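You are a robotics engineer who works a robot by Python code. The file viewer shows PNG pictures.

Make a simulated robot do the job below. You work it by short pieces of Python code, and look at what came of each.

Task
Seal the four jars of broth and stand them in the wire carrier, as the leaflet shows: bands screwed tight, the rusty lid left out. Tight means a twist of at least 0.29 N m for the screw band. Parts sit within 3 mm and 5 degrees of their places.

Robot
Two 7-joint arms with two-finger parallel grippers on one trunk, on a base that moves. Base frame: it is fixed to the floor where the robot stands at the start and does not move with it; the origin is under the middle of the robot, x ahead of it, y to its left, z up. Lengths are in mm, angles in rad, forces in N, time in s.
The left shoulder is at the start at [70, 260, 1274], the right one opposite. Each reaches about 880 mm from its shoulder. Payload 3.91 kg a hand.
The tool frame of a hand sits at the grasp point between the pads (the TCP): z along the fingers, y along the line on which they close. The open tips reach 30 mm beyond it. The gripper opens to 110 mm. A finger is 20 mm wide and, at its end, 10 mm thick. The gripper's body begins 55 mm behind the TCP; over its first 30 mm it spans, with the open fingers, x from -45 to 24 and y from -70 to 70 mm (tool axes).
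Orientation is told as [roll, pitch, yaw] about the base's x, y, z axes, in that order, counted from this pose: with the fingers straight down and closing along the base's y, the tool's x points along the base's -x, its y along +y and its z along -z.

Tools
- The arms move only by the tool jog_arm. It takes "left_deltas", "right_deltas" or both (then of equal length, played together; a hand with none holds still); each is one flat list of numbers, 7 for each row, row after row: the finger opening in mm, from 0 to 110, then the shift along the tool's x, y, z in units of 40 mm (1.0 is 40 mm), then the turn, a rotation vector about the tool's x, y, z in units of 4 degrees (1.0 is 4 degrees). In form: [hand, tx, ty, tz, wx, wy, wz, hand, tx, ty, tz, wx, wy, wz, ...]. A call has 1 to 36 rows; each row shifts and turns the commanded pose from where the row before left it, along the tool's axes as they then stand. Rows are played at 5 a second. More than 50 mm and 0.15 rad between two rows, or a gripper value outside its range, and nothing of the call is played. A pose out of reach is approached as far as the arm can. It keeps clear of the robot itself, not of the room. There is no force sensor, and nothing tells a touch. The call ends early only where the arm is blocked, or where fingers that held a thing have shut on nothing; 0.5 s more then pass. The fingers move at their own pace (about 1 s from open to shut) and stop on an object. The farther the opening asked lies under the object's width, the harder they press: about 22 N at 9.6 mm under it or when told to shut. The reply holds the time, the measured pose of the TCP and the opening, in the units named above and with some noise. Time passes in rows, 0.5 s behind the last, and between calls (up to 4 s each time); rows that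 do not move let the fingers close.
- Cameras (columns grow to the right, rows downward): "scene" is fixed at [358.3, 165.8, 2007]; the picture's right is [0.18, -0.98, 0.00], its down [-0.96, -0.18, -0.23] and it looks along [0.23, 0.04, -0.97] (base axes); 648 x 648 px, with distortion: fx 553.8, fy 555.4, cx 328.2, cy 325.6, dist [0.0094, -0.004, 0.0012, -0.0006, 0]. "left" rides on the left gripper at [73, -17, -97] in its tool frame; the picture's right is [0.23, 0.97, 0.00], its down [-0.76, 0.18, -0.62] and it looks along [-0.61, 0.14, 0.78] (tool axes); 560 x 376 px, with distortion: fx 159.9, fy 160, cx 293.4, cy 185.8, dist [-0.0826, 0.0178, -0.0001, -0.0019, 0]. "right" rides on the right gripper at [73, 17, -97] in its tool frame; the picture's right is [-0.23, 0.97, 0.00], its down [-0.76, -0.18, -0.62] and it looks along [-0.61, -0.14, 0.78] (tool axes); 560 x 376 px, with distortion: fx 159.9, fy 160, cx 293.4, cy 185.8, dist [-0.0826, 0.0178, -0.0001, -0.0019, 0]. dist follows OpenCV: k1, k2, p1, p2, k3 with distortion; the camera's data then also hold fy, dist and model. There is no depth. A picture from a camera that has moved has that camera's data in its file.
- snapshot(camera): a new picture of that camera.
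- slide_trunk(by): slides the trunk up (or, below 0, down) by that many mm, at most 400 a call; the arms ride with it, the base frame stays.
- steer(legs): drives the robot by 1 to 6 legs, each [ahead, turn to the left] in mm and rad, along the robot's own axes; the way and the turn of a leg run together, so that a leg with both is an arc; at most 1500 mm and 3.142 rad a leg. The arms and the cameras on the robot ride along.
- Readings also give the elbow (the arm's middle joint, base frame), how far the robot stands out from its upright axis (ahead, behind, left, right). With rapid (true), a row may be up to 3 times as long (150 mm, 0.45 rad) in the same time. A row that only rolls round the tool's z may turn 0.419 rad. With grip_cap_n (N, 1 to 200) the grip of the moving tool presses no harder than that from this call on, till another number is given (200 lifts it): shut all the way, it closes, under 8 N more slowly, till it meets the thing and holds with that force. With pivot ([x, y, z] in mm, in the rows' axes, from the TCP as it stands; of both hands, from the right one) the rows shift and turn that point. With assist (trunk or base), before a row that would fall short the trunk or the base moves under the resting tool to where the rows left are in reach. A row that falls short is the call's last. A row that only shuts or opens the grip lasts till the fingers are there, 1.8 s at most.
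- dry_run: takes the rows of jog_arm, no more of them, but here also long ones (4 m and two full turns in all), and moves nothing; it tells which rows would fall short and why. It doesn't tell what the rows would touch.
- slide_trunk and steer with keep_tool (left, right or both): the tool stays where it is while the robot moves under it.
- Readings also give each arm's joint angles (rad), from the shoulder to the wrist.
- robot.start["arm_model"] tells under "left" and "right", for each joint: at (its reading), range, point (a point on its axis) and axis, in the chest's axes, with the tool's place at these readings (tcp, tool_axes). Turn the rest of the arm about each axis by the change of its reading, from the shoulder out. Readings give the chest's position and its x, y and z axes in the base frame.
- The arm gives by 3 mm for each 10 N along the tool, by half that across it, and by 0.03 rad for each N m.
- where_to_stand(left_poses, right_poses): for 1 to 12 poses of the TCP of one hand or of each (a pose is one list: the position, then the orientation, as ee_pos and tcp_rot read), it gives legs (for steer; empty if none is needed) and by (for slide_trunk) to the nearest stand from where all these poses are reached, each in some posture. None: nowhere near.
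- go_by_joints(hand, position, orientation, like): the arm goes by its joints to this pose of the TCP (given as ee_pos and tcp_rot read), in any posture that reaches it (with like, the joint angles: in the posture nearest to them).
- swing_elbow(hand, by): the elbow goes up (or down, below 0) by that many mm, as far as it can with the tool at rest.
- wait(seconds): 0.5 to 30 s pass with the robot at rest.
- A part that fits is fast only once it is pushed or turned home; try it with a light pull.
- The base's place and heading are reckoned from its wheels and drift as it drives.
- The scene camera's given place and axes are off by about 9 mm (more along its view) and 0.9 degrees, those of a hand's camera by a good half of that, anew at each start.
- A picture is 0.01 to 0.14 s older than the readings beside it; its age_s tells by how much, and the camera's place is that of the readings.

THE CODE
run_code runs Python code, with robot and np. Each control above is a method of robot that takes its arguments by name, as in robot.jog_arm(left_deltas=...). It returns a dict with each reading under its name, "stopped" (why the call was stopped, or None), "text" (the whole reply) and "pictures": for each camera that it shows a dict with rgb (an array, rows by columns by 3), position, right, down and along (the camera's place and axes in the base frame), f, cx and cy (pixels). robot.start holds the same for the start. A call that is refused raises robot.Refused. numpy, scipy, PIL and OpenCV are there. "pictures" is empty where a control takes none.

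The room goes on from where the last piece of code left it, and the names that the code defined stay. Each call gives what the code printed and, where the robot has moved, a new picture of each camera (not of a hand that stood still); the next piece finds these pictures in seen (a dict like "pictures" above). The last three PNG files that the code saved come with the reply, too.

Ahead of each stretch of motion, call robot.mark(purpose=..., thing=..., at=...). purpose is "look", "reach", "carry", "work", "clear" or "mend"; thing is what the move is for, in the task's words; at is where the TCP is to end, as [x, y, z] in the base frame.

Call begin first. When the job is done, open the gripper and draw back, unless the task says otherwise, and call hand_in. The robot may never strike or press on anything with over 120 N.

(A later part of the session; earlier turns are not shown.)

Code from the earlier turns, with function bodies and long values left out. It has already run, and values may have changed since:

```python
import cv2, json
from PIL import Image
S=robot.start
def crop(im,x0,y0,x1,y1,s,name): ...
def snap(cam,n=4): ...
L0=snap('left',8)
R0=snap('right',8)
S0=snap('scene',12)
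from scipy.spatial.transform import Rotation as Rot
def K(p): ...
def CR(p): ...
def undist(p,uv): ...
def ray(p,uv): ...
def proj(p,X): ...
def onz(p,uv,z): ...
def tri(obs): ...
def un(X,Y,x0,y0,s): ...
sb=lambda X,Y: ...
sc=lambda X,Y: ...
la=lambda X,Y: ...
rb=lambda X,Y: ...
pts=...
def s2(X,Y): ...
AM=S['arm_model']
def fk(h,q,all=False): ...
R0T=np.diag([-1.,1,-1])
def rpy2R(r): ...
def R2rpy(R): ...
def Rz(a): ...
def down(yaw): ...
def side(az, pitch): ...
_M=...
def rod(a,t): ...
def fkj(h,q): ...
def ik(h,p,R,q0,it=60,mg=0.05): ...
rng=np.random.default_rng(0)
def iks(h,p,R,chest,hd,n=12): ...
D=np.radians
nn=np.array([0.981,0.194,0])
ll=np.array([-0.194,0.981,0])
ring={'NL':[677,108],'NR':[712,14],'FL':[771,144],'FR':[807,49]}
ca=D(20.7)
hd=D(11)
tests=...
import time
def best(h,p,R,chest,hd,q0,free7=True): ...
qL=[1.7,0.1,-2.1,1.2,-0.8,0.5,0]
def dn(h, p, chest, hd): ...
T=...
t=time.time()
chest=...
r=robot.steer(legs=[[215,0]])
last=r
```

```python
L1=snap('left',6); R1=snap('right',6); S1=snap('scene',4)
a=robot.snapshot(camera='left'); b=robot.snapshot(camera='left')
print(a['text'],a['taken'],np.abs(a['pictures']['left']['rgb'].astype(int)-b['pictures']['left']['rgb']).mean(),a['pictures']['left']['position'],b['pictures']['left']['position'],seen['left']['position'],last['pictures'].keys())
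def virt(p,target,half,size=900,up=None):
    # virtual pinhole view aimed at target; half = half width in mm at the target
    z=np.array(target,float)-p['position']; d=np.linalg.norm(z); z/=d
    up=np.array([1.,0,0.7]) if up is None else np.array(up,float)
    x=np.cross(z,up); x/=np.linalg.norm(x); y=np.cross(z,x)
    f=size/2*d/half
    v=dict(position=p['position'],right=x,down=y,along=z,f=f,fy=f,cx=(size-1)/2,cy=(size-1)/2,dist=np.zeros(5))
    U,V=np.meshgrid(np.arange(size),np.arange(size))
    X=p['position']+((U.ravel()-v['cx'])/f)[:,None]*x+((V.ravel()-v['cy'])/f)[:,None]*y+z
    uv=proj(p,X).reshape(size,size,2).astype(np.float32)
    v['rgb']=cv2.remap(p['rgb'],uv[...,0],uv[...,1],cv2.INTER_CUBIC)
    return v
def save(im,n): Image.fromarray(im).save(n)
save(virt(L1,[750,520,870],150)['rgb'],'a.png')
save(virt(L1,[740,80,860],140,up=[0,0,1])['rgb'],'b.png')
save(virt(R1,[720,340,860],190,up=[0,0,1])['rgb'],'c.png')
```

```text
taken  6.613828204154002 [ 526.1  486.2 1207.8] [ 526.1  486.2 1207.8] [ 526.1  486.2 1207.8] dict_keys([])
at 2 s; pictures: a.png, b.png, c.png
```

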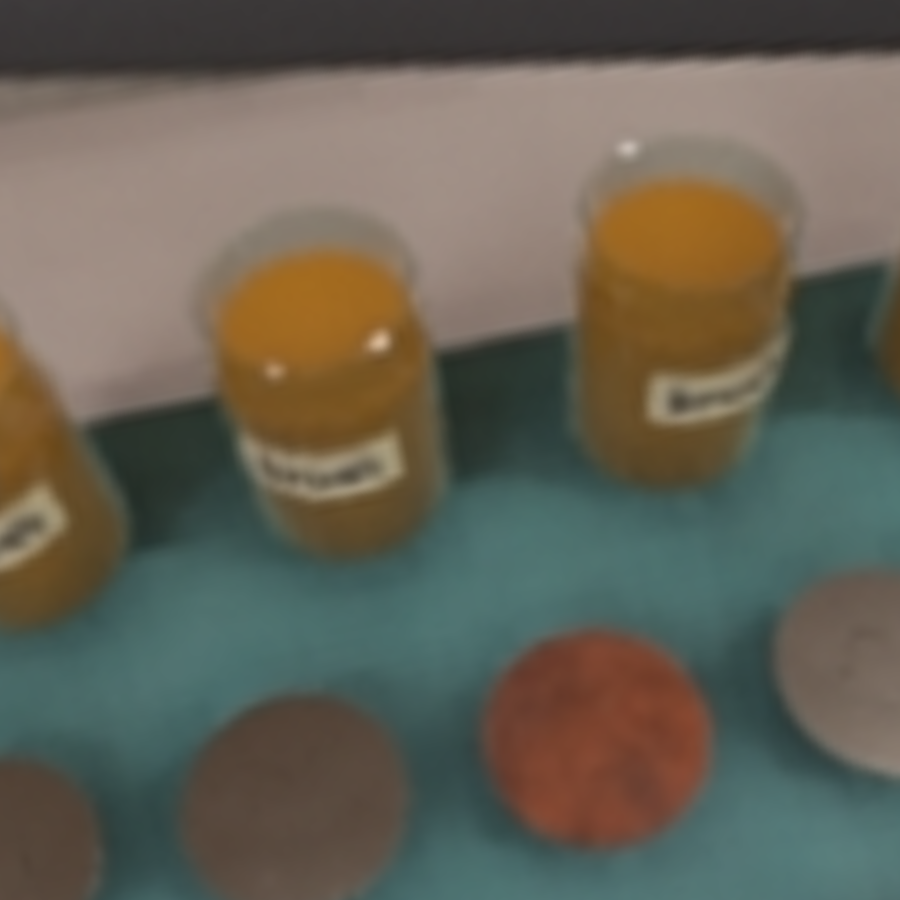

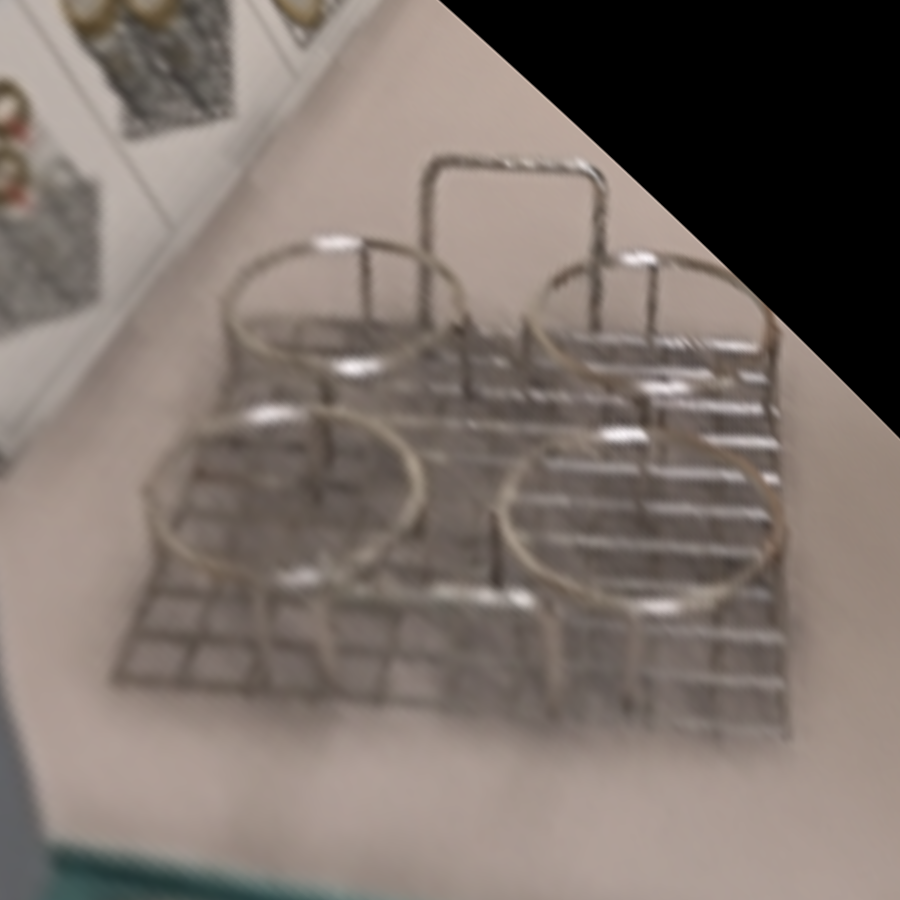

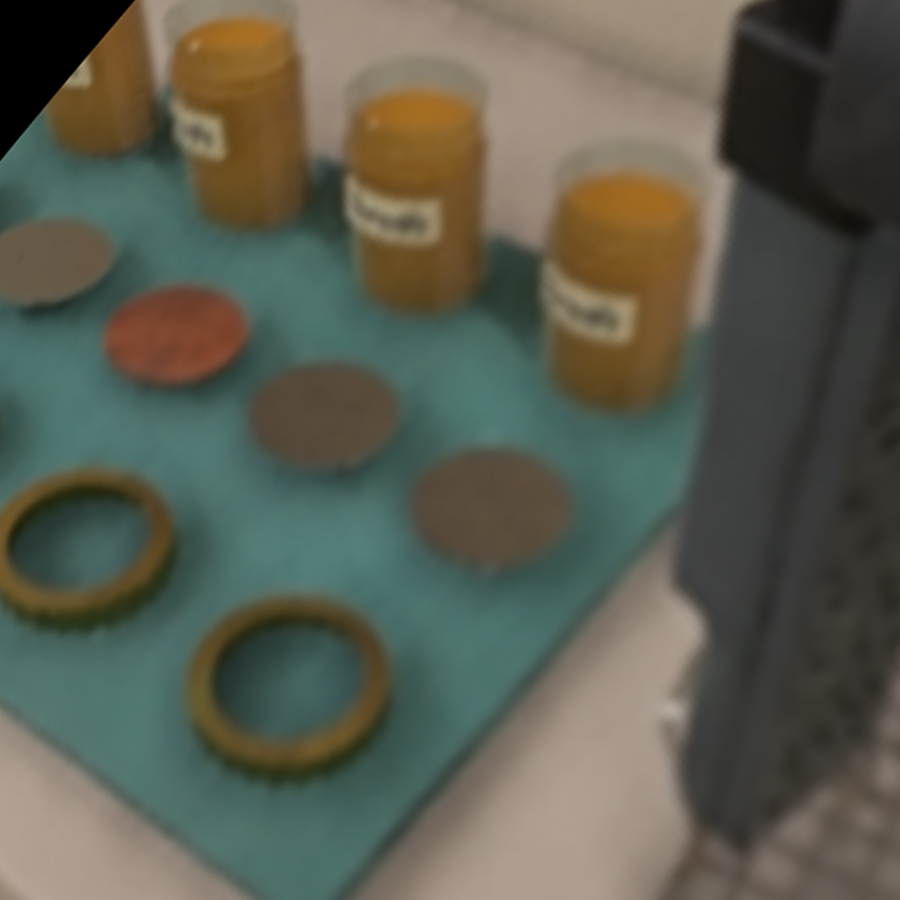

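```python
from scipy.ndimage import map_coordinates, gaussian_filter1d
PIC={}   # name -> (picture, camera, stand)
PAR={}; PRI={}
def addpar(k,v,s,mean=None): PAR[k]=np.array(v,float); PRI[k]=(np.array(v if mean is None else mean,float),np.array(s,float)*np.ones(len(v)))
addpar('m_scene',np.zeros(6),[7,7,12,.012,.012,.012]); addpar('m_left',np.zeros(6),[4,4,6,.008,.008,.008]); addpar('m_right',np.zeros(6),[4,4,6,.008,.008,.008])
addpar('st0',np.zeros(3),[4,4,.005])
for c in ['scene','left','right']: addpar('k_'+c,np.zeros(3),[.003,.7,.7])
def addpic(n,p,cam,st=1):
    PIC[n]=(p,cam,st)
    if cam!='scene': addpar('p_'+n,np.zeros(6),[.6,.6,.6,.0015,.0015,.0015])
def corr(p,cam,P=None,extra=None,st=None):
    P=PAR if P is None else P
    m=P['m_'+cam]+(0 if extra is None else extra); R=CR(p)
    pos=p['position']+R@m[:3]; R=R@cv2.Rodrigues(m[3:])[0]
    if st is not None: pos=Rz(st[2])@(pos-[213,0,0])+[213+st[0],st[1],0]; R=Rz(st[2])@R
    k=P['k_'+cam]
    q=dict(p); q.update(position=pos,right=R[:,0],down=R[:,1],along=R[:,2],f=p['f']*(1+k[0]),fy=p['fy']*(1+k[0]),cx=p['cx']+k[1],cy=p['cy']+k[2]); return q
def cam(n,P=None):
    P=PAR if P is None else P
    p,c,st=PIC[n]
    return corr(p,c,P,P.get('p_'+n),P.get('st%d'%st) if c!='scene' else None)
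addpic('S0',S0,'scene'); addpic('L0',L0,'left',0); addpic('R0',R0,'right',0); addpic('L1',L1,'left'); addpic('R1',R1,'right')
for i,uv in enumerate([(167,479),(376,468),(584,457),(790,445),(997,434)]): addpar('lid%d'%(i+1),onz(S0,sb(*uv)[1],857)[0,:2],50)
for i,uv in enumerate([(187,734),(454,719),(718,704),(982,688)]): addpar('band%d'%(i+1),onz(S0,sb(*uv)[1],857)[0,:2],50)
addpar('lidzr',[857,33],20); addpar('bandzr',[857,38,28.7],20)
def circ(o,P):
    if o[0]=='lid': return np.r_[P['lid%d'%o[1]],P['lidzr'][0]],P['lidzr'][1]
    if o[0]=='bo': return np.r_[P['band%d'%o[1]],P['bandzr'][0]],P['bandzr'][1]
    if o[0]=='bi': return np.r_[P['band%d'%o[1]],P['bandzr'][0]],P['bandzr'][2]
    if o[0]=='jt': return np.r_[P['jar%d'%o[1]],P['jarzr'][0]],P['jarzr'][1]
    if o[0]=='jb': return np.r_[P['jar%d'%o[1]],P['jarzr'][2]],P['jarzr'][3]
    if o[0]=='jr': return np.r_[P['jar%d'%o[1]],P['jarzr'][4]],P['jarzr'][5]
    if o[0]=='ring':
        c=P['car']; s={'FL':(1,1),'FR':(1,-1),'NL':(-1,1),'NR':(-1,-1)}[o[1]]; g=P['carg']
        cs,sn=np.cos(c[2]),np.sin(c[2])
        return np.array([c[0]+g[0]*(cs*s[0]-sn*s[1]),c[1]+g[0]*(sn*s[0]+cs*s[1]),g[1]]),g[2]
def cpts(c,r,a): return c+r*np.c_[np.cos(a),np.sin(a),0*a]
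OBS={}; PT=[]
def cres(p,c,r,uv):
    X=onz(p,uv,c[2]); a=np.arctan2(X[:,1]-c[1],X[:,0]-c[0])
    u=proj(p,np.r_[cpts(c,r,a),cpts(c,r,a+.01)]); u0=u[:len(a)]; t=u[len(a):]-u0; t/=np.linalg.norm(t,axis=1,keepdims=True)
    return (uv-u0)[:,0]*t[:,1]-(uv-u0)[:,1]*t[:,0]
class Track(dict):
    def __init__(s,d): super().__init__(d); s.used=set()
    def __getitem__(s,k): s.used.add(k); return super().__getitem__(k)
    def get(s,k,d=None):
        if k in s: s.used.add(k)
        return super().get(k,d)
EXTRA={}
def terms():
    T=[]
    for (n,o),uv in OBS.items():
        if len(uv)>3: T.append(((n,o),(lambda P,n=n,o=o,uv=uv: cres(cam(n,P),*circ(o,P),uv)),0.35,np.sqrt(min(1,8/len(uv)))))
    for n,o,uv in PT: T.append(((n,o),(lambda P,n=n,o=o,uv=uv: proj(cam(n,P),circ(o,P)[0])[0]-uv),1.0,1))
    for k,(f,s) in EXTRA.items(): T.append((k,f,s,1))
    return T
def solve(it=4,verbose=True):
    keys=list(PAR); off=dict(zip(keys,np.cumsum([0]+[len(PAR[k]) for k in keys]))); N=sum(len(PAR[k]) for k in keys)
    for _ in range(it):
        H=np.zeros((N,N)); g=np.zeros(N); st={}
        for k in keys:
            i=np.arange(len(PAR[k]))+off[k]; H[i,i]+=1/PRI[k][1]**2; g[i]+=(PAR[k]-PRI[k][0])/PRI[k][1]**2
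        for name,f,s,w0 in terms():
            P=Track(PAR); r=f(P); J=[]; I=[]
            for k in list(P.used):
                for j in range(len(PAR[k])):
                    Q=dict(PAR); v=PAR[k].copy(); v[j]+=1e-5; Q[k]=v; J.append((f(Q)-r)/1e-5); I.append(off[k]+j)
            J=np.array(J).T; w=w0**2/s**2/(1+(r/(1.5*s))**2)
            H[np.ix_(I,I)]+=J.T@(J*w[:,None]); g[I]+=J.T@(w*r); st.setdefault(name[0],[]).append(r)
        d=-np.linalg.solve(H,g)
        for k in keys: PAR[k]=PAR[k]+d[off[k]:off[k]+len(PAR[k])]
    sd=np.sqrt(np.diag(np.linalg.inv(H)))
    global SD; SD={k:sd[off[k]:off[k]+len(PAR[k])] for k in keys}
    if verbose: print({k:round(float(np.median(np.abs(np.concatenate(v)))),2) for k,v in st.items()})
def show(*ks):
    for k in ks:
        s=np.array([1,1,1,1e3,1e3,1e3]) if k[:2] in('m_','p_') else np.array([1,1,1e3]) if k[:2]=='st' or k=='car' else np.array([1e3,1,1]) if k[:2]=='k_' else 1
        print(k,PAR[k]*s,'+-',SD[k]*s)
nm={id(S0):'S0',id(L0):'L0',id(R0):'R0'}
for k,o in [('band1',('bo',1)),('band2',('bo',2)),('band3',('bo',3)),('lid1',('lid',1)),('lid2',('lid',2)),('rust',('lid',3)),('lid4',('lid',4))]:
    for p,uv in pts[k]: PT.append((nm[id(p)],o,uv))
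PT+=[('S0',('lid',5),sb(997,434)[1]),('S0',('bo',4),sb(982,688)[1])]
for o,uv in [(('bo',1),(361,71)),(('bo',2),(299.5,71)),(('bo',3),(238,73)),(('bo',4),(179,76)),(('lid',1),(355,130)),(('lid',2),(315,130)),(('lid',3),(274,131)),(('lid',4),(234,133)),(('lid',5),(195,134))]: PT.append(('L1',o,np.array(uv,float)))
for o,uv in [(('bo',4),(409,105)),(('bo',3),(456,85)),(('lid',5),(408,144)),(('lid',4),(439,132)),(('lid',3),(475,118))]: PT.append(('R1',o,np.array(uv,float)))
solve(8); show('m_scene','m_left','m_right','st0','lidzr','bandzr')
def edges(n,o,feat,sign,w=2.5,N=60,ar=None,thr=3,ridge=False,p=None,cr=None):
    p=cam(n) if p is None else p; c,r=circ(o,PAR) if cr is None else cr
    a0=np.arctan2(c[1]-p['position'][1],c[0]-p['position'][0])
    a=a0+(np.linspace(0,2*np.pi,N,endpoint=False) if ar is None else np.linspace(D(ar[0]),D(ar[1]),N))
    X=cpts(c,r,a); u=proj(p,X); t=proj(p,cpts(c,r,a+.01))-u; t/=np.linalg.norm(t,axis=1,keepdims=True); nr=np.c_[t[:,1],-t[:,0]]
    nr*=np.sign(((proj(p,cpts(c,r+.5,a))-u)*nr).sum(1))[:,None]
    im=feat(p['rgb'].astype(float)); s=np.arange(-w-3,w+3.01,.1); out=[]
    H,W=im.shape; mk=p.get('mask')
    for ui,ni,Xi in zip(u,nr,X):
        if not(4<ui[0]<W-5 and 4<ui[1]<H-5) or (Xi-p['position'])@p['along']<5: continue
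        if mk is not None and mk[int(round(ui[1])),int(round(ui[0]))]: continue
        v=map_coordinates(im,[ui[1]+s*ni[1],ui[0]+s*ni[0]],order=1,mode='nearest')
        if ridge: gv=-gaussian_filter1d(v-v.mean(),ridge*10,order=2)*100*ridge**2; gv=np.abs(gv) if sign==0 else gv*sign
        else: gv=sign*gaussian_filter1d(v,7,order=1)*10
        gv=gv[30:-30]; k=np.argmax(gv)
        if 0<k<len(gv)-1 and gv[k]>thr: out.append(ui+s[30+k]*ni)
    return np.array(out).reshape(-1,2)
fRG=lambda im: im[...,0]-im[...,1]; fR=lambda im: im[...,0]; fRB=lambda im: im[...,0]-im[...,2]; fY=lambda im: im.mean(2)
def tray(n,lids,bands,w=2.5):
    for i in lids: OBS[(n,('lid',i))]=edges(n,('lid',i),fRG,-1,w)
    for i in bands:
        OBS[(n,('bo',i))]=edges(n,('bo',i),fR,-1,w); OBS[(n,('bi',i))]=edges(n,('bi',i),fR,1,w)
PT0=PT; 
for k in range(2):
    tray('S0',[1,2,3,4,5],[1,2,3,4]); tray('L0',[1,2,3,4],[1,2,3]); tray('R0',[1,2,3,4],[1,2,3]); tray('L1',[1,2,3,4,5],[1,2,3,4]); tray('R1',[2,3,4,5],[2,3,4])
    PT=[]; solve()
show('m_scene','m_left','m_right','k_left','k_right','k_scene','st0','lidzr','bandzr','lid1','lid5','band1','band4')
```

```text
{'S0': 0.2, 'L0': 0.13, 'R0': 0.15, 'L1': 0.13, 'R1': 0.19}
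m_scene [ 1.11  1.57  0.   -5.61  2.94 -5.42] +- [6.25 6.31 9.19 6.04 5.94 6.95]
m_left [-0.06  2.38  4.18 -5.7   1.03  0.9 ] +- [3.59 3.41 4.6  6.71 6.71 6.02]
m_right [-0.16 -1.72 -2.27  3.8  -0.86 -3.1 ] +- [3.6  3.49 4.76 6.63 5.92 5.93]
st0 [-0.31 -0.4  -0.59] +- [2.75 2.18 3.89]
lidzr [862.37  33.  ] +- [ 6.19 20.  ]
bandzr [860.72  38.    28.7 ] +- [ 5.99 20.   20.  ]
{'S0': 0.11, 'L0': 0.11, 'R0': 0.24, 'L1': 0.1, 'R1': 0.14}
{'S0': 0.1, 'L0': 0.1, 'R0': 0.21, 'L1': 0.1, 'R1': 0.13}
m_scene [ 1.31 -1.    4.64 -7.84  1.72 -6.9 ] +- [5.04 5.33 7.66 4.9  4.51 4.71]
m_left [ 0.26  0.38  5.04 -5.89 -2.45  0.45] +- [3.37 3.02 4.24 3.82 3.64 4.  ]
m_right [-0.21 -0.17 -4.88  9.02 -2.66 -3.76] +- [3.36 3.1  4.12 4.25 3.9  4.  ]
k_left [ 0.75 -0.5  -0.35] +- [2.81 0.56 0.58]
k_right [ 1.16  0.38 -0.06] +- [2.41 0.54 0.57]
k_scene [ 0.44 -0.08 -0.01] +- [2.92 0.69 0.69]
st0 [-1.4   0.15 -0.64] +- [2.12 1.46 2.09]
lidzr [860.94  32.98] +- [5.45 0.31]
bandzr [861.47  37.34  28.18] +- [5.34 0.34 0.26]
lid1 [617.16 648.02] +- [4.19 4.68]
lid5 [705.01 302.79] +- [4.18 3.19]
band1 [512.04 609.49] +- [3.85 4.33]
band4 [594.38 286.37] +- [3.7  3.02]
at 2 s; pictures: none, as the robot has not moved
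```

```python
for i,uv in enumerate([(137,157),(409,143),(678,129),(949,115)]): addpar('jar%d'%(i+1),onz(cam('S0'),sb(*uv)[1],922)[0,:2],50)
addpar('jarzr',[922,28.5,848,29,935,33],20)
addpar('car',[738,78,ca],[50,50,.3]); addpar('carg',[50.3,885,38],20)
def overlay(n,objs,target,half,name=None,up=None,size=900,extra=[],p=None,dots=True):
    p=cam(n) if p is None else p; v=virt(p,target,half,size,up); im=v['rgb'].copy()
    a=np.linspace(0,2*np.pi,73)
    for c,r in [circ(o,PAR) for o in objs]+extra:
        for u in proj(v,cpts(np.array(c,float),r,a)):
            if np.abs(u).max()<5000: cv2.circle(im,tuple((u*16).astype(int)),14,(0,0,255),-1,cv2.LINE_AA,4)
    for o in objs:
        uv=OBS.get((n,o))
        if dots and uv is not None and len(uv):
            for u in proj(v,p['position']+100*ray(p,uv)): cv2.circle(im,tuple((u*16).astype(int)),24,(255,0,255),-1,cv2.LINE_AA,4)
    if name: save(im,name)
    return im
vb=virt(L1,[740,80,860],140,up=[0,0,1])
def v2p(v,p,uv): return proj(p,v['position']+100*ray(v,uv))
OBS[('L1',('ring','FR'))]=v2p(vb,L1,[(226,310),(270,256),(338,242),(410,257),(463,310),(420,358),(355,368),(270,352)])
OBS[('L1',('ring','NR'))]=v2p(vb,L1,[(531,315),(570,270),(637,258),(710,271),(772,330),(725,380),(665,388),(580,367)])
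OBS[('L1',('ring','FL'))]=v2p(vb,L1,[(150,495),(190,435),(268,412),(360,424),(420,490),(375,553),(298,578),(200,561)])
OBS[('L1',('ring','NL'))]=v2p(vb,L1,[(503,505),(545,452),(622,434),(720,456),(783,530),(735,590),(655,607),(550,575)])
for k,(X,Y) in zip(['NL','NR','FL','FR'],[(381,651),(757,588),(303,294),(677,229)]): PT.append(('S0',('ring',k),sc(X,Y)[1]))
def jars(n,js,w=2.5):
    for j in js:
        OBS[(n,('jt',j))]=edges(n,('jt',j),fRB,-1,w,N=30,ar=(-80,80))
        if n[0]!='S': OBS[(n,('jb',j))]=edges(n,('jb',j),fRB,-1,w,N=20,ar=(115,245))
for k in range(2):
    jars('S0',[1,2,3,4]); jars('L1',[2,3]); jars('R1',[2,3,4]); jars('R0',[1,2])
    solve()
PT=[]
for k in ['NL','NR']: OBS[('S0',('ring',k))]=edges('S0',('ring',k),fY,1,1.5,ridge=.8,thr=2)
for k in ['FL','FR']: OBS[('S0',('ring',k))]=np.r_[edges('S0',('ring',k),fY,-1,1.5,ridge=.8,thr=2,ar=(-30,60),N=15),edges('S0',('ring',k),fY,1,1.5,ridge=.8,thr=2,ar=(140,280),N=20)]
solve(); show('jarzr','jar1','jar2','jar3','jar4','car','carg')
RG=[('ring',k) for k in ring]
overlay('S0',RG,[740,80,870],140,'a.png')
overlay('L1',[(t,j) for t in ['jt','jb','jr'] for j in [2,3]],[780,510,890],110,'b.png')
def state(r):
    global last; last=r
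def pose(h,r=None):
    r=last if r is None else r
    return np.array(r[h+'_ee_pos']),rpy2R(r[h+'_tcp_rot'])
def rowsfrom(p,R,wps):
    out=[]
    for p1,R1_,g in wps:
        p1=np.array(p1,float)
        out+=[float(g)]+list(R.T@(p1-p)/40)+list(np.degrees(Rot.from_matrix(R.T@R1_).as_rotvec())/4); p,R=p1,R1_
    return [float(x) for x in out]
p,R=pose('left')
print(robot.dry_run(left_deltas=rowsfrom(p,R,[([820,345,1000],down(0),100),([820,345,925],down(0),100),([820,345,1010],down(0),100),([803,49,1010],down(D(-24)),100),([803,49,925],down(D(-24)),100)]))['text'])
```

```text
{'S0': 0.11, 'L0': 0.1, 'R0': 0.23, 'L1': 0.1, 'R1': 0.14}
{'S0': 0.12, 'L0': 0.1, 'R0': 0.21, 'L1': 0.1, 'R1': 0.14}
{'S0': 0.12, 'L0': 0.11, 'R0': 0.21, 'L1': 0.1, 'R1': 0.14}
jarzr [933.04  28.49 847.63  30.04 935.    33.  ] +- [ 4.48  0.35  5.02  0.54 20.   20.  ]
jar1 [728.06 665.89] +- [4.36 4.6 ]
jar2 [755.33 557.88] +- [4.3  3.99]
jar3 [782.77 449.87] +- [4.3  3.53]
jar4 [810.21 341.88] +- [4.38 3.28]
car [736.51  77.85 363.16] +- [4.11 3.5  5.32]
carg [ 50.54 875.34  38.43] +- [0.45 4.79 0.35]
left hand would fall short: row 1, 2, 3, 4, 5 (row 1: joint 1, 2 at its end (1 is at the shoulder); short by 37.0 mm and 0.0 rad; another posture of the arm reaches the last pose; with assist the robot looks for a place from which the rows are in reach)
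at 2 s; pictures: scene, a.png, b.png
```

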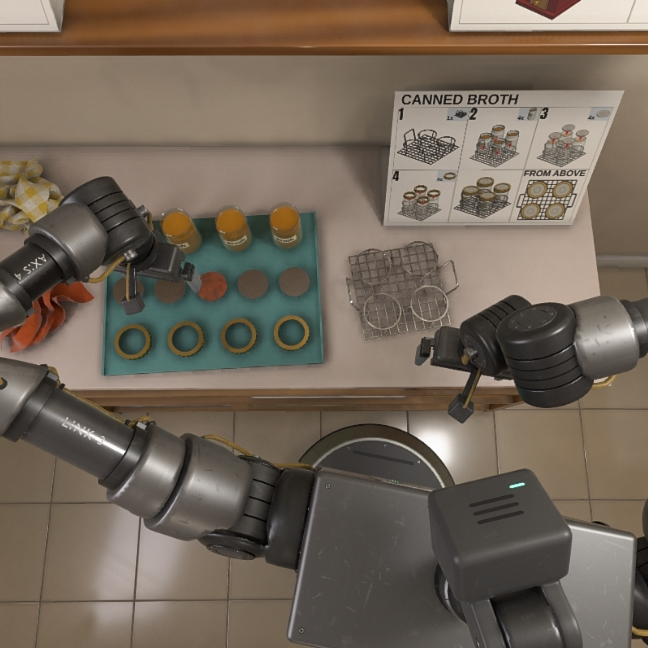

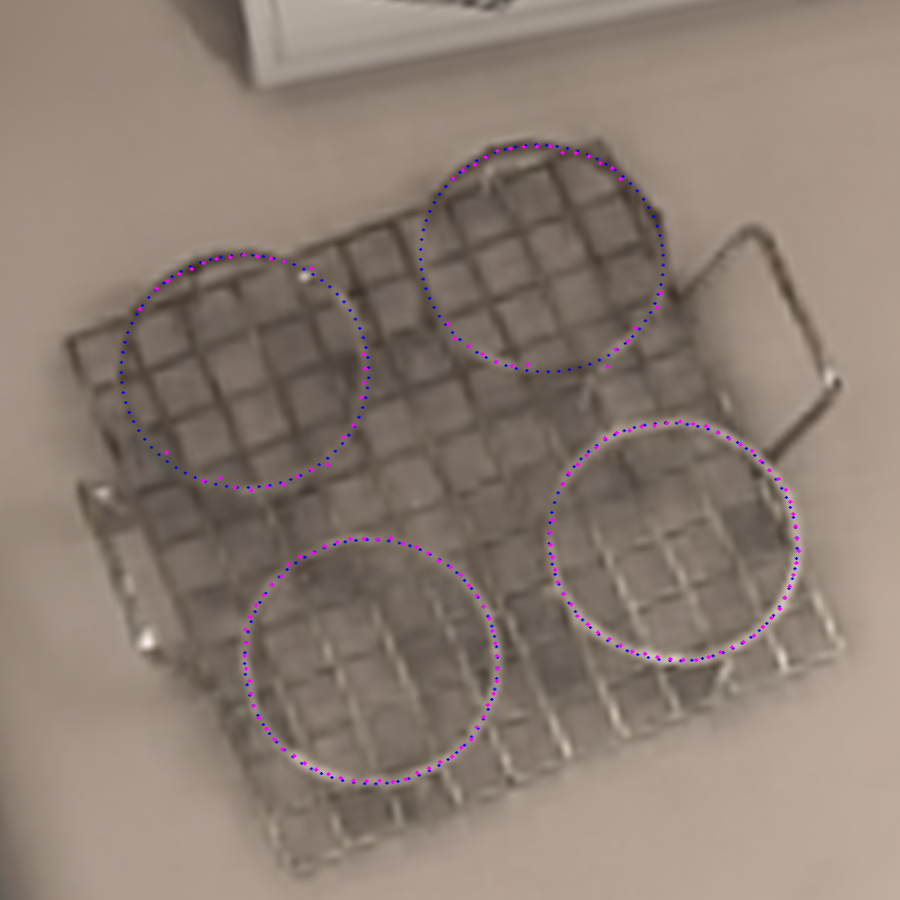

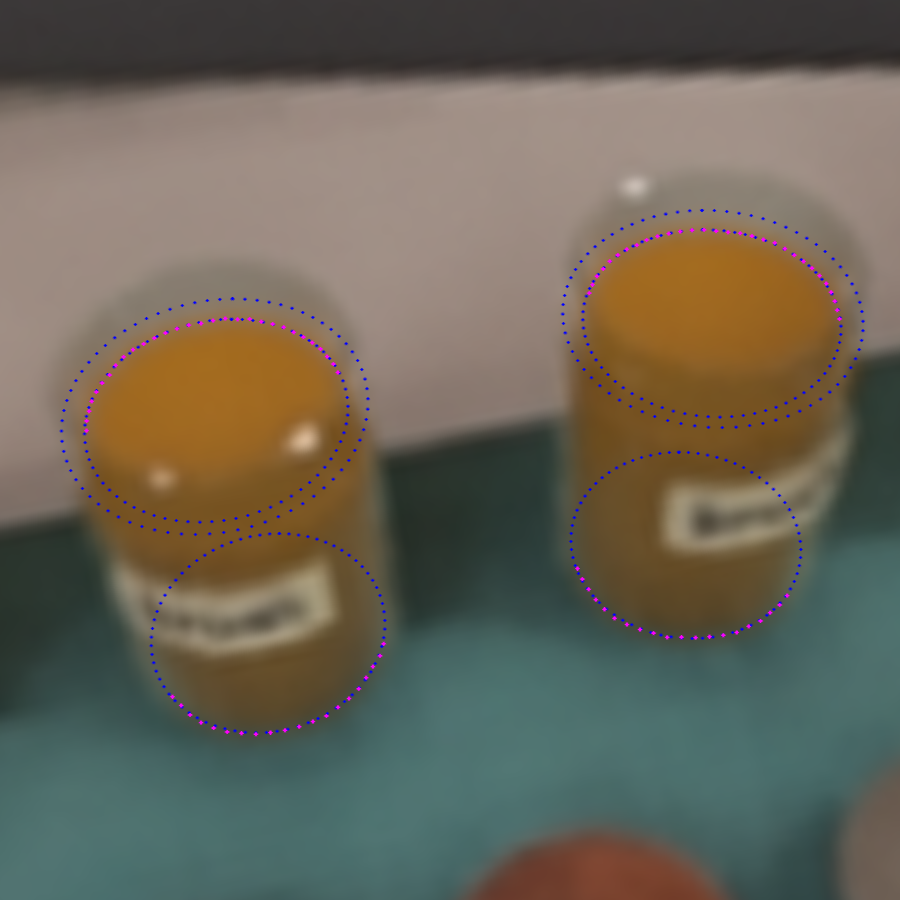

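```python
PAR['jarzr'][4]=947.5; PRI['jarzr'][0][4]=947.5
for n,js in [('L1',[2,3]),('R1',[2,3,4]),('S0',[1,2,3,4])]:
    for j in js: OBS[(n,('jr',j))]=edges(n,('jr',j),fR,1,1.5,N=20,ar=(-60,60),thr=1.5)
solve(); show('jarzr')
chest=np.array(last['chest position']); q0=np.array(last['left_joint angles'])
tgt=np.array([795,350,1045.])
for seed in [[1.9,.2,-2.2,1.1,-1,.5,2.4],[1.7,.4,-1.9,1.1,-1,.0,2.4],[2.0,0,-2.5,1.1,-1,.9,2.4]]:
    q1,e=ik('left',tgt-chest,down(0),seed,mg=.1); print(q1,e)
    for s in np.linspace(0,1,9):
        p,R,J,P=fkj('left',q0+(q1-q0)*s); print('  ',p+chest,R[:,2],P[3]+chest)
for tg,y in [([801,48,1015],-24),([801,48,935],-24),([707,13,1015],-24),([707,13,935],-24),([707,13,1015],-35),([671,107,1015],-24),([766,143,1015],-24),([728,666,935],20),([512,610,880],20)]:
    print(tg,y,*ik('left',tg-chest,down(D(y)),q1,mg=.1))
```

```text
{'S0': 0.13, 'L0': 0.11, 'R0': 0.21, 'L1': 0.1, 'R1': 0.14}
jarzr [932.9   28.73 847.66  29.94 948.6   32.03] +- [4.37 0.34 4.89 0.53 4.28 0.46]
[ 1.98  0.6  -2.26  1.51 -1.14  0.36  2.45] 0.1040635694115873
   [ 599.93  501.82 1112.48] [ 0. -0. -1.] [ 385.42  572.22 1466.99]
   [ 570.88  547.01 1083.77] [ 0.07 -0.14 -0.99] [ 322.19  611.61 1415.08]
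   [ 560.51  545.9  1030.25] [ 0.11 -0.3  -0.95] [ 296.4   634.23 1342.28]
   [576.78 505.12 976.06] [ 0.11 -0.46 -0.88] [ 313.    639.26 1270.12]
   [611.76 441.29 940.13] [ 0.05 -0.56 -0.83] [ 365.7   627.25 1219.51]
   [653.06 376.49 928.55] [-0.04 -0.58 -0.82] [ 439.14  600.01 1205.27]
   [695.42 332.07 939.17] [-0.11 -0.49 -0.87] [ 513.29  560.14 1232.8 ]
   [742.24 322.33 973.64] [-0.11 -0.29 -0.95] [ 568.65  510.64 1297.58]
   [ 794.95  350.03 1045.07] [ 0.  0. -1.] [ 590.52  454.36 1387.06]
[ 1.98  0.6  -2.26  1.51 -1.14  0.36  2.45] 0.10686916548158458
   [ 599.93  501.82 1112.48] [ 0. -0. -1.] [ 385.42  572.22 1466.99]
   [ 570.92  547.06 1083.84] [ 0.07 -0.14 -0.99] [ 322.21  611.59 1415.12]
   [ 560.54  546.05 1030.38] [ 0.11 -0.3  -0.95] [ 296.41  634.22 1342.38]
   [576.79 505.41 976.2 ] [ 0.11 -0.46 -0.88] [ 312.94  639.26 1270.24]
   [611.76 441.69 940.26] [ 0.05 -0.56 -0.83] [ 365.57  627.3  1219.6 ]
   [653.09 376.93 928.64] [-0.04 -0.58 -0.82] [ 438.94  600.1  1205.27]
   [695.5  332.45 939.25] [-0.11 -0.49 -0.87] [ 513.08  560.28 1232.67]
   [742.31 322.53 973.71] [-0.11 -0.29 -0.95] [ 568.51  510.82 1297.3 ]
   [ 794.97  349.96 1045.03] [ 0. -0. -1.] [ 590.53  454.58 1386.67]
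[ 2.05  0.55 -2.43  1.54 -0.99  0.42  2.51] 0.0029963946115576035
   [ 599.93  501.82 1112.48] [ 0. -0. -1.] [ 385.42  572.22 1466.99]
   [ 569.26  543.69 1079.63] [ 0.07 -0.16 -0.98] [ 320.71  612.73 1412.64]
   [ 560.03  535.76 1022.62] [ 0.11 -0.34 -0.93] [ 296.09  635.2  1336.74]
   [578.38 486.56 967.75] [ 0.11 -0.51 -0.85] [ 316.4   638.81 1262.99]
   [613.64 415.52 933.63] [ 0.04 -0.61 -0.79] [ 373.86  624.44 1213.97]
   [652.55 347.81 923.79] [-0.06 -0.62 -0.78] [ 450.84  594.32 1204.87]
   [692.16 306.92 934.28] [-0.14 -0.52 -0.84] [ 525.28  551.53 1240.05]
   [739.16 307.43 968.58] [-0.13 -0.3  -0.95] [ 576.56  499.4  1312.95]
   [ 795.  350. 1045.] [ 0.  0. -1.] [ 590.04  440.93 1408.72]
[801, 48, 1015] -24 [ 1.9  -0.06 -2.25  1.31 -0.96  0.48  2.56] 0.005537993937733145
[801, 48, 935] -24 [ 1.74 -0.08 -2.31  1.23 -0.9   0.39  2.54] 0.015687473187519622
[707, 13, 1015] -24 [ 1.72  0.03 -1.78  1.6  -1.36  0.14  2.73] 0.030899270364838874
[707, 13, 935] -24 [ 1.52  0.02 -1.77  1.51 -1.37 -0.04  2.64] 0.0002921962444522053
[707, 13, 1015] -35 [ 1.95 -0.06 -2.15  1.67 -0.94  0.32  2.68] 0.020963404117019274
[671, 107, 1015] -24 [ 1.74  0.28 -1.79  1.96 -1.35  0.08  2.82] 0.0069754157853608055
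[766, 143, 1015] -24 [ 1.96  0.2  -2.26  1.64 -0.93  0.33  2.57] 0.03336140008963868
[728, 666, 935] 20 [ 1.73  0.94 -2.46  0.91 -0.98  0.52  2.01] 0.19669386573805328
[512, 610, 880] 20 [ 1.96  1.57 -2.46  1.8  -1.08 -0.11  2.11] 0.08593034061079627
at 2 s; pictures: none, as the robot has not moved
```

```python
tgt=np.array([795,350,1070.])
q1,e=ik('left',tgt-chest,down(0),[1.9,.2,-2.2,1.1,-1,.5,2.4],mg=.1)
robot.mark(purpose='reach',thing='jar of broth',at=[810,342,935])
try:
    r=robot.go_by_joints(hand='left',position=tgt.tolist(),orientation=[0,0,0],like=q1.tolist()); last=r; print(r['text'])
except robot.Refused as e: print('refused',e)
```

```text
time_s: 7.3
left_ee_pos: [794.6, 349.9, 1069.9]
left_tcp_rot: [0.001, 0.001, -0.001]
left_opening: 110.0
left_joint angles: [2.012, 0.592, -2.229, 1.491, -1.203, 0.393, 2.417]
left_elbow: [582.2, 453.8, 1395.0]
right_ee_pos: [527.9, -0.1, 1189.1]
right_tcp_rot: [0.001, 0.0, -0.002]
right_opening: 110.1
right_joint angles: [2.135, 0.014, -1.445, 2.176, -1.325, 0.529, -2.447]
right_elbow: [598.2, -233.6, 1482.3]
trunk travel left (down, up): [-784.0, 156.0]
robot x, y, heading: [212.0, 3.8, -0.003]
stands out: [639.0, 284.0, 535.0, 323.0]
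chest position: [211.6, 0.8, 1274.3]
chest axes: [[1.0, 0.0018, -0.0003], [-0.0018, 1.0, -0.0001], [0.0003, 0.0001, 1.0]]
at 7 s; pictures: scene, left
```

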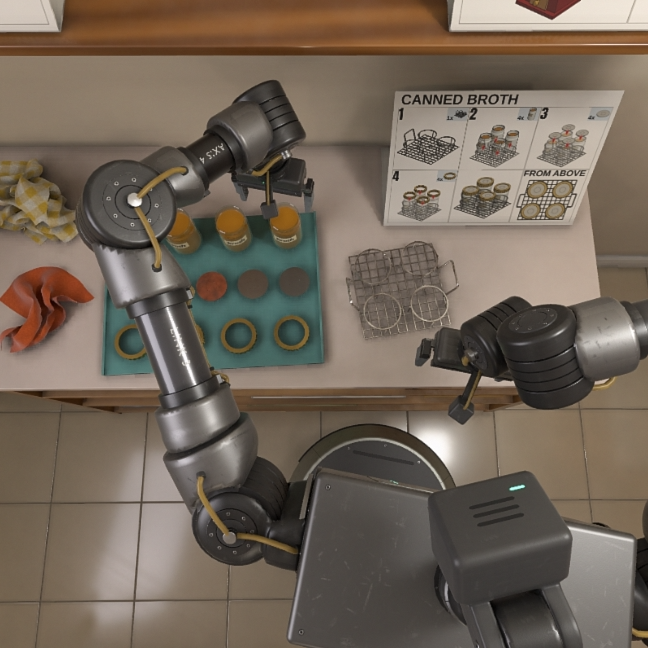

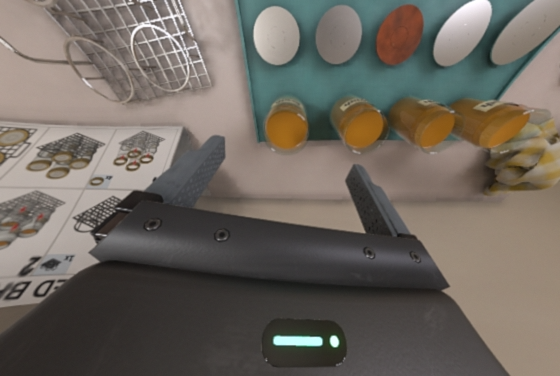

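```python
def take(n,h,k=6):
    p=snap(h,k); p['tcp']=pose(h); p['open']=last[h+'_opening']; addpic(n,p,h,STAND); return p
STAND=1
take('L2','left')
def rims(n,js,w=1.5,ar=(-60,60)):
    for j in js: OBS[(n,('jr',j))]=edges(n,('jr',j),fR,1,w,N=20,ar=ar,thr=1.5)
for k in range(2):
    tray('L2',[2,3,4,5],[]); jars('L2',[2,3,4]); solve(3)
rims('L2',[3,4],ar=(-40,40))
for k in ['FL','FR']: OBS[('L2',('ring',k))]=edges('L2',('ring',k),fY,0,2,ridge=1,thr=4)
solve(3)
show('m_left','jarzr','jar4','car','carg','lidzr')
overlay('L2',RG,[780,100,870],130,'a.png',up=[0,0,1])
overlay('L2',[(t,j) for t in ['jt','jb','jr'] for j in [3,4]],[800,390,910],110,'b.png')
def toolcam(h):
    s=-1 if h=='left' else 1
    Rs=[];ps=[]
    for n,(p,c,st) in PIC.items():
        if c==h and 'tcp' in p:
            t,R=p['tcp']; Rs.append(R.T@CR(p)); ps.append(R.T@(p['position']-t))
    p=S['pictures'][h]; t,R=pose(h,S); Rs.append(R.T@CR(p)); ps.append(R.T@(p['position']-t))
    M=np.mean(Rs,0); q=dict(p); q.update(position=np.mean(ps,0),right=M[:,0],down=M[:,1],along=M[:,2]); return q,np.array(ps)
tc,ps=toolcam('left'); print(ps)
tc=corr(tc,'left'); im=cv2.resize(PIC['L2'][0]['rgb'][120:270,80:440],None,fx=4,fy=4,interpolation=cv2.INTER_CUBIC)
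def line(im,p,A,B,x0,y0,s,col=(255,0,0)):
    u=(proj(p,np.linspace(A,B,30))-[x0,y0]+.5)*s-.5
    cv2.polylines(im,[(u*16).astype(np.int32)],False,col,1,cv2.LINE_AA,4)
for y in [-55,55]:
    for x in [-10,10]: line(im,tc,[x,y,30],[x,y,-55],80,120,4)
    line(im,tc,[-10,y,30],[10,y,30],80,120,4); line(im,tc,[10,y,30],[10,y*65/55,30],80,120,4)
save(im,'c.png')
```

```text
{'S0': 0.13, 'L0': 0.11, 'R0': 0.21, 'L1': 0.1, 'R1': 0.15, 'L2': 0.19}
{'S0': 0.13, 'L0': 0.11, 'R0': 0.21, 'L1': 0.1, 'R1': 0.15, 'L2': 0.18}
{'S0': 0.13, 'L0': 0.11, 'R0': 0.21, 'L1': 0.1, 'R1': 0.15, 'L2': 0.2}
m_left [ -1.84  -0.62   4.91 -10.53  -6.11   2.45] +- [2.88 2.8  3.75 2.7  2.3  2.62]
jarzr [939.77  28.2  856.3   29.93 954.87  31.65] +- [3.58 0.22 3.72 0.28 3.57 0.36]
jar4 [806.38 340.1 ] +- [3.4  2.95]
car [733.55  79.69 358.48] +- [3.33 2.99 3.69]
carg [ 49.78 882.64  37.83] +- [0.21 3.65 0.18]
lidzr [867.04  32.63] +- [3.64 0.12]
[[ 71.38 -16.47 -99.05]
 [ 71.28 -16.97 -95.98]]
at 7 s; pictures: a.png, b.png, c.png
```

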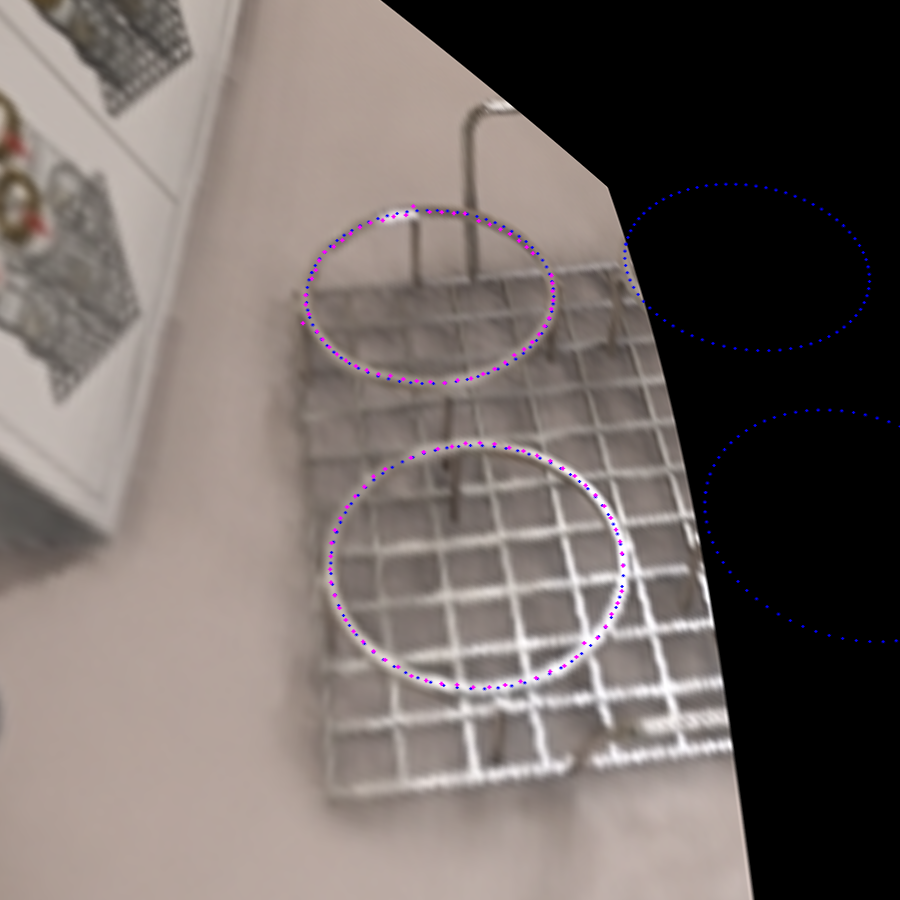

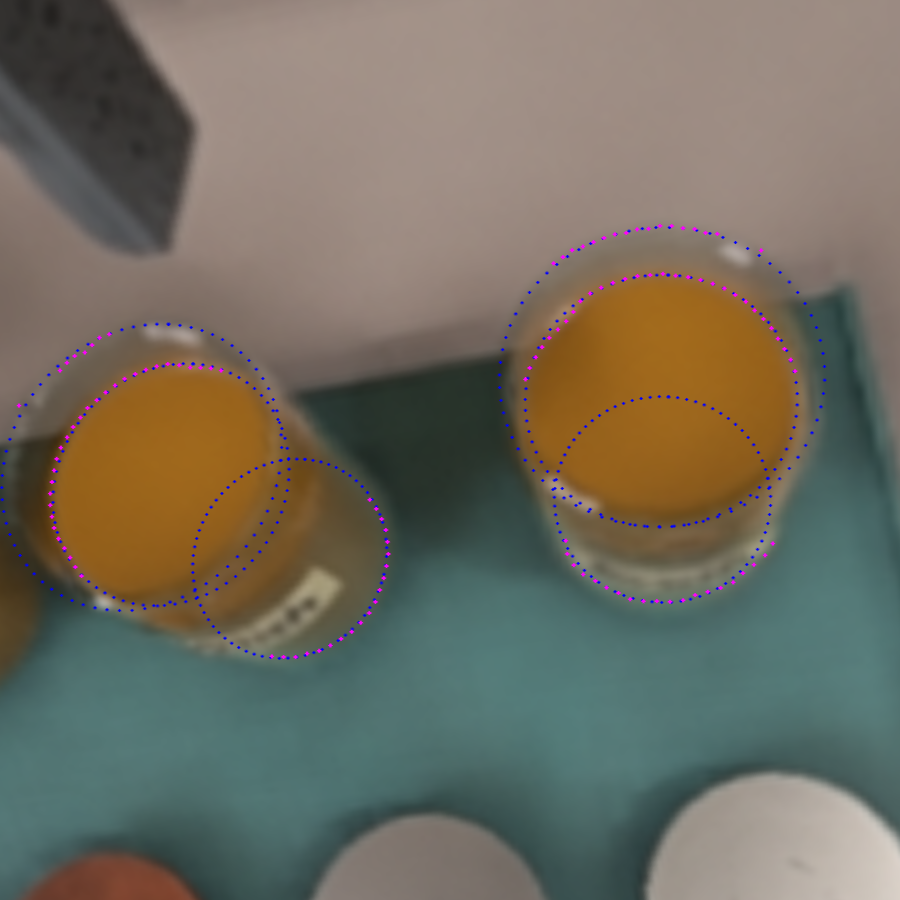

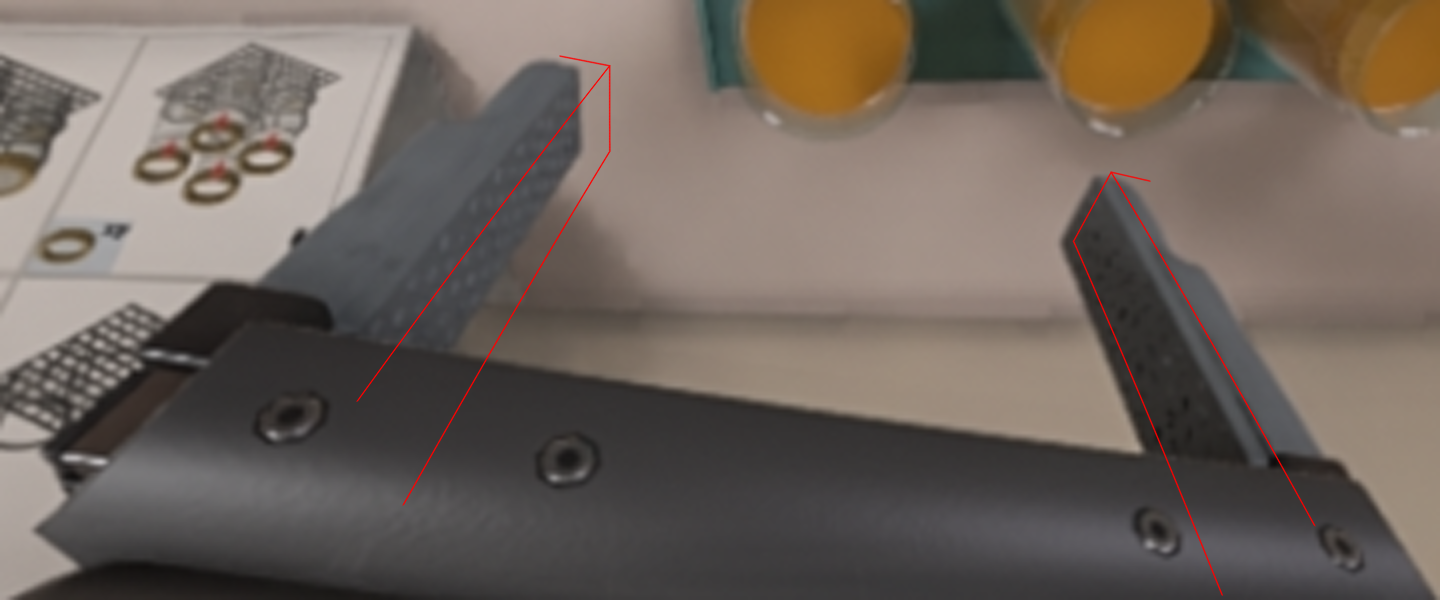

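```python
def zoom(im,x0,y0,w,h,s,gam=0.7):
    c=cv2.resize(im[y0:y0+h,x0:x0+w],None,fx=s,fy=s,interpolation=cv2.INTER_CUBIC)
    c=(255*(c/255.)**gam).astype(np.uint8)
    for x in range((x0//10+1)*10,x0+w,10):
        X=int((x-x0+.5)*s); cv2.putText(c,str(x),(X-14,12),0,.4,(255,0,0),1)
        for y in range((y0//10+1)*10,y0+h,10):
            Y=int((y-y0+.5)*s); cv2.drawMarker(c,(X,Y),(255,0,0),0,5); cv2.putText(c,str(y),(0,Y+4),0,.4,(255,0,0),1)
    return c
a=PIC['L2'][0]['rgb']; b=R1['rgb']
save(np.r_[np.c_['1',zoom(a,185,125,50,45,12),zoom(a,335,155,50,45,12)],np.c_['1',zoom(b,200,160,50,45,12),zoom(b,340,130,50,45,12)]] if False else np.vstack([np.hstack([zoom(a,185,125,50,45,12),zoom(a,335,155,50,45,12)]),np.hstack([zoom(b,200,160,50,45,12),zoom(b,340,130,50,45,12)])]),'a.png')
```

```text
at 7 s; pictures: a.png
```

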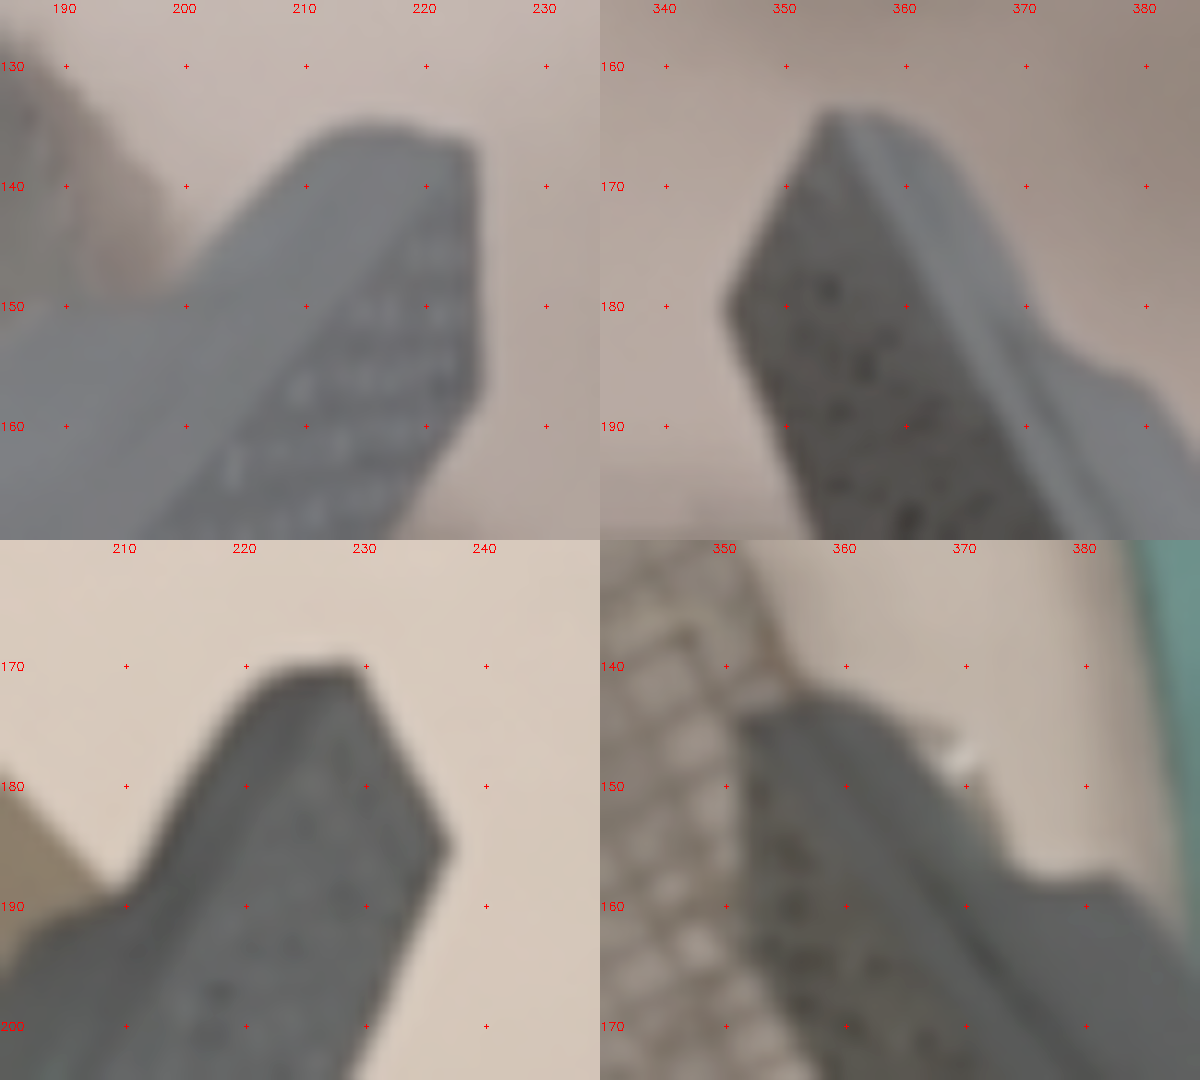

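```python
TC={}
for h,s in [('left',-1),('right',1)]:
    q=toolcam(h)[0]; print(h,q['position'],CR(q).T.round(4).tolist())
    # nominal mount: camera on a radius, tilted inwards
    az=np.arctan2(s*0.2283,0.9736); tl=np.arcsin(0.6235)
    q.update(position=np.array([73,s*17.,-97]),right=np.array([-np.sin(az),np.cos(az),0]),along=np.array([-np.sin(tl)*np.cos(az),-np.sin(tl)*np.sin(az),np.cos(tl)]))
    q['down']=np.cross(q['along'],q['right']); TC[h]=q
addpar('fing',[10,0,30],[.5,.5,.5])
def fpts(P,op):
    w,g,z=P['fing']; y=op/2+g
    return np.array([[w,-y,z],[-w,-y,z],[w,y,z],[-w,y,z]])
def addfing(h,op,uv):
    uv=np.array(uv,float); ok=~np.isnan(uv[:,0])
    EXTRA[('F'+h,op)]=(lambda P:(proj(corr(TC[h],h,P),fpts(P,op))-uv)[ok].ravel(),0.4)
addfing('left',110,[(224.3,136.3),(224.9,157.7),(352.9,163.4),(344.6,180.2)])
addfing('right',110,[(229.4,169.4),(237.4,185.2),(350.9,144.0),(351.1,164.2)])
solve(10); show('m_scene','m_left','m_right','k_left','k_right','fing','st0','jarzr','jar4','car','carg','lidzr','bandzr','p_L0','p_L1','p_L2','p_R0','p_R1')
for k,(f,s) in EXTRA.items(): print(k,f(PAR))
```

```text
left [ 71.33 -16.72 -97.51] [[0.2285, 0.9735, -0.0007], [-0.7625, 0.1785, -0.6219], [-0.6053, 0.1427, 0.7831]]
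right [ 73.35  16.18 -97.08] [[-0.2235, 0.9747, 0.0001], [-0.7607, -0.1744, -0.6252], [-0.6094, -0.1398, 0.7805]]
{'S0': 0.13, 'L0': 0.11, 'R0': 0.23, 'L1': 0.1, 'R1': 0.16, 'L2': 0.17, 'Fleft': 0.14, 'Fright': 0.17}
m_scene [-0.63  0.77 16.05 -5.04 -0.94 -5.22] +- [3.73 4.31 4.08 3.79 3.24 1.87]
m_left [  2.75  -0.16   8.07 -11.86  -4.8    1.81] +- [0.42 0.53 1.33 2.62 1.81 1.64]
m_right [ 3.   -1.58  0.67 10.29  2.09 -2.93] +- [0.55 0.55 1.39 2.61 1.77 1.55]
k_left [-0.28 -0.77 -0.11] +- [2.09 0.33 0.45]
k_right [ 0.15 -0.51 -0.23] +- [2.06 0.41 0.38]
fing [ 9.74  0.37 29.93] +- [0.16 0.46 0.49]
st0 [ 0.84  0.46 -0.64] +- [1.29 1.12 1.85]
jarzr [936.88  28.26 853.49  30.06 951.93  31.74] +- [1.55 0.21 1.72 0.27 1.56 0.35]
jar4 [808.38 345.08] +- [1.06 0.63]
car [735.81  83.97 359.66] +- [1.14 0.96 2.72]
carg [ 49.89 879.41  37.93] +- [0.17 1.67 0.15]
lidzr [863.76  32.73] +- [1.62 0.1 ]
bandzr [863.39  36.94  27.89] +- [1.58 0.11 0.09]
p_L0 [-0.1  -0.18 -0.22  0.17 -0.25 -0.41] +- [0.57 0.55 0.54 1.33 1.37 1.31]
p_L1 [ 0.11  0.39 -0.79  0.7  -0.05 -0.93] +- [0.51 0.48 0.45 1.25 1.11 1.06]
p_L2 [-0.36 -0.42  1.22 -1.1  -0.21  0.92] +- [0.49 0.51 0.51 1.33 1.13 1.09]
p_R0 [ 0.22  0.25  0.05  0.59 -0.66  0.61] +- [0.57 0.56 0.57 1.26 1.21 1.24]
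p_R1 [ 0.11 -0.14 -0.36 -0.31  0.93 -0.41] +- [0.54 0.55 0.55 1.24 1.2  1.21]
('Fleft', 110) [-0.01  0.01  0.06 -0.23  0.57  0.05 -0.23  0.29]
('Fright', 110) [-0.14 -0.09  0.69  0.18 -0.19  0.15 -0.07 -0.38]
at 7 s; pictures: none, as the robot has not moved
```

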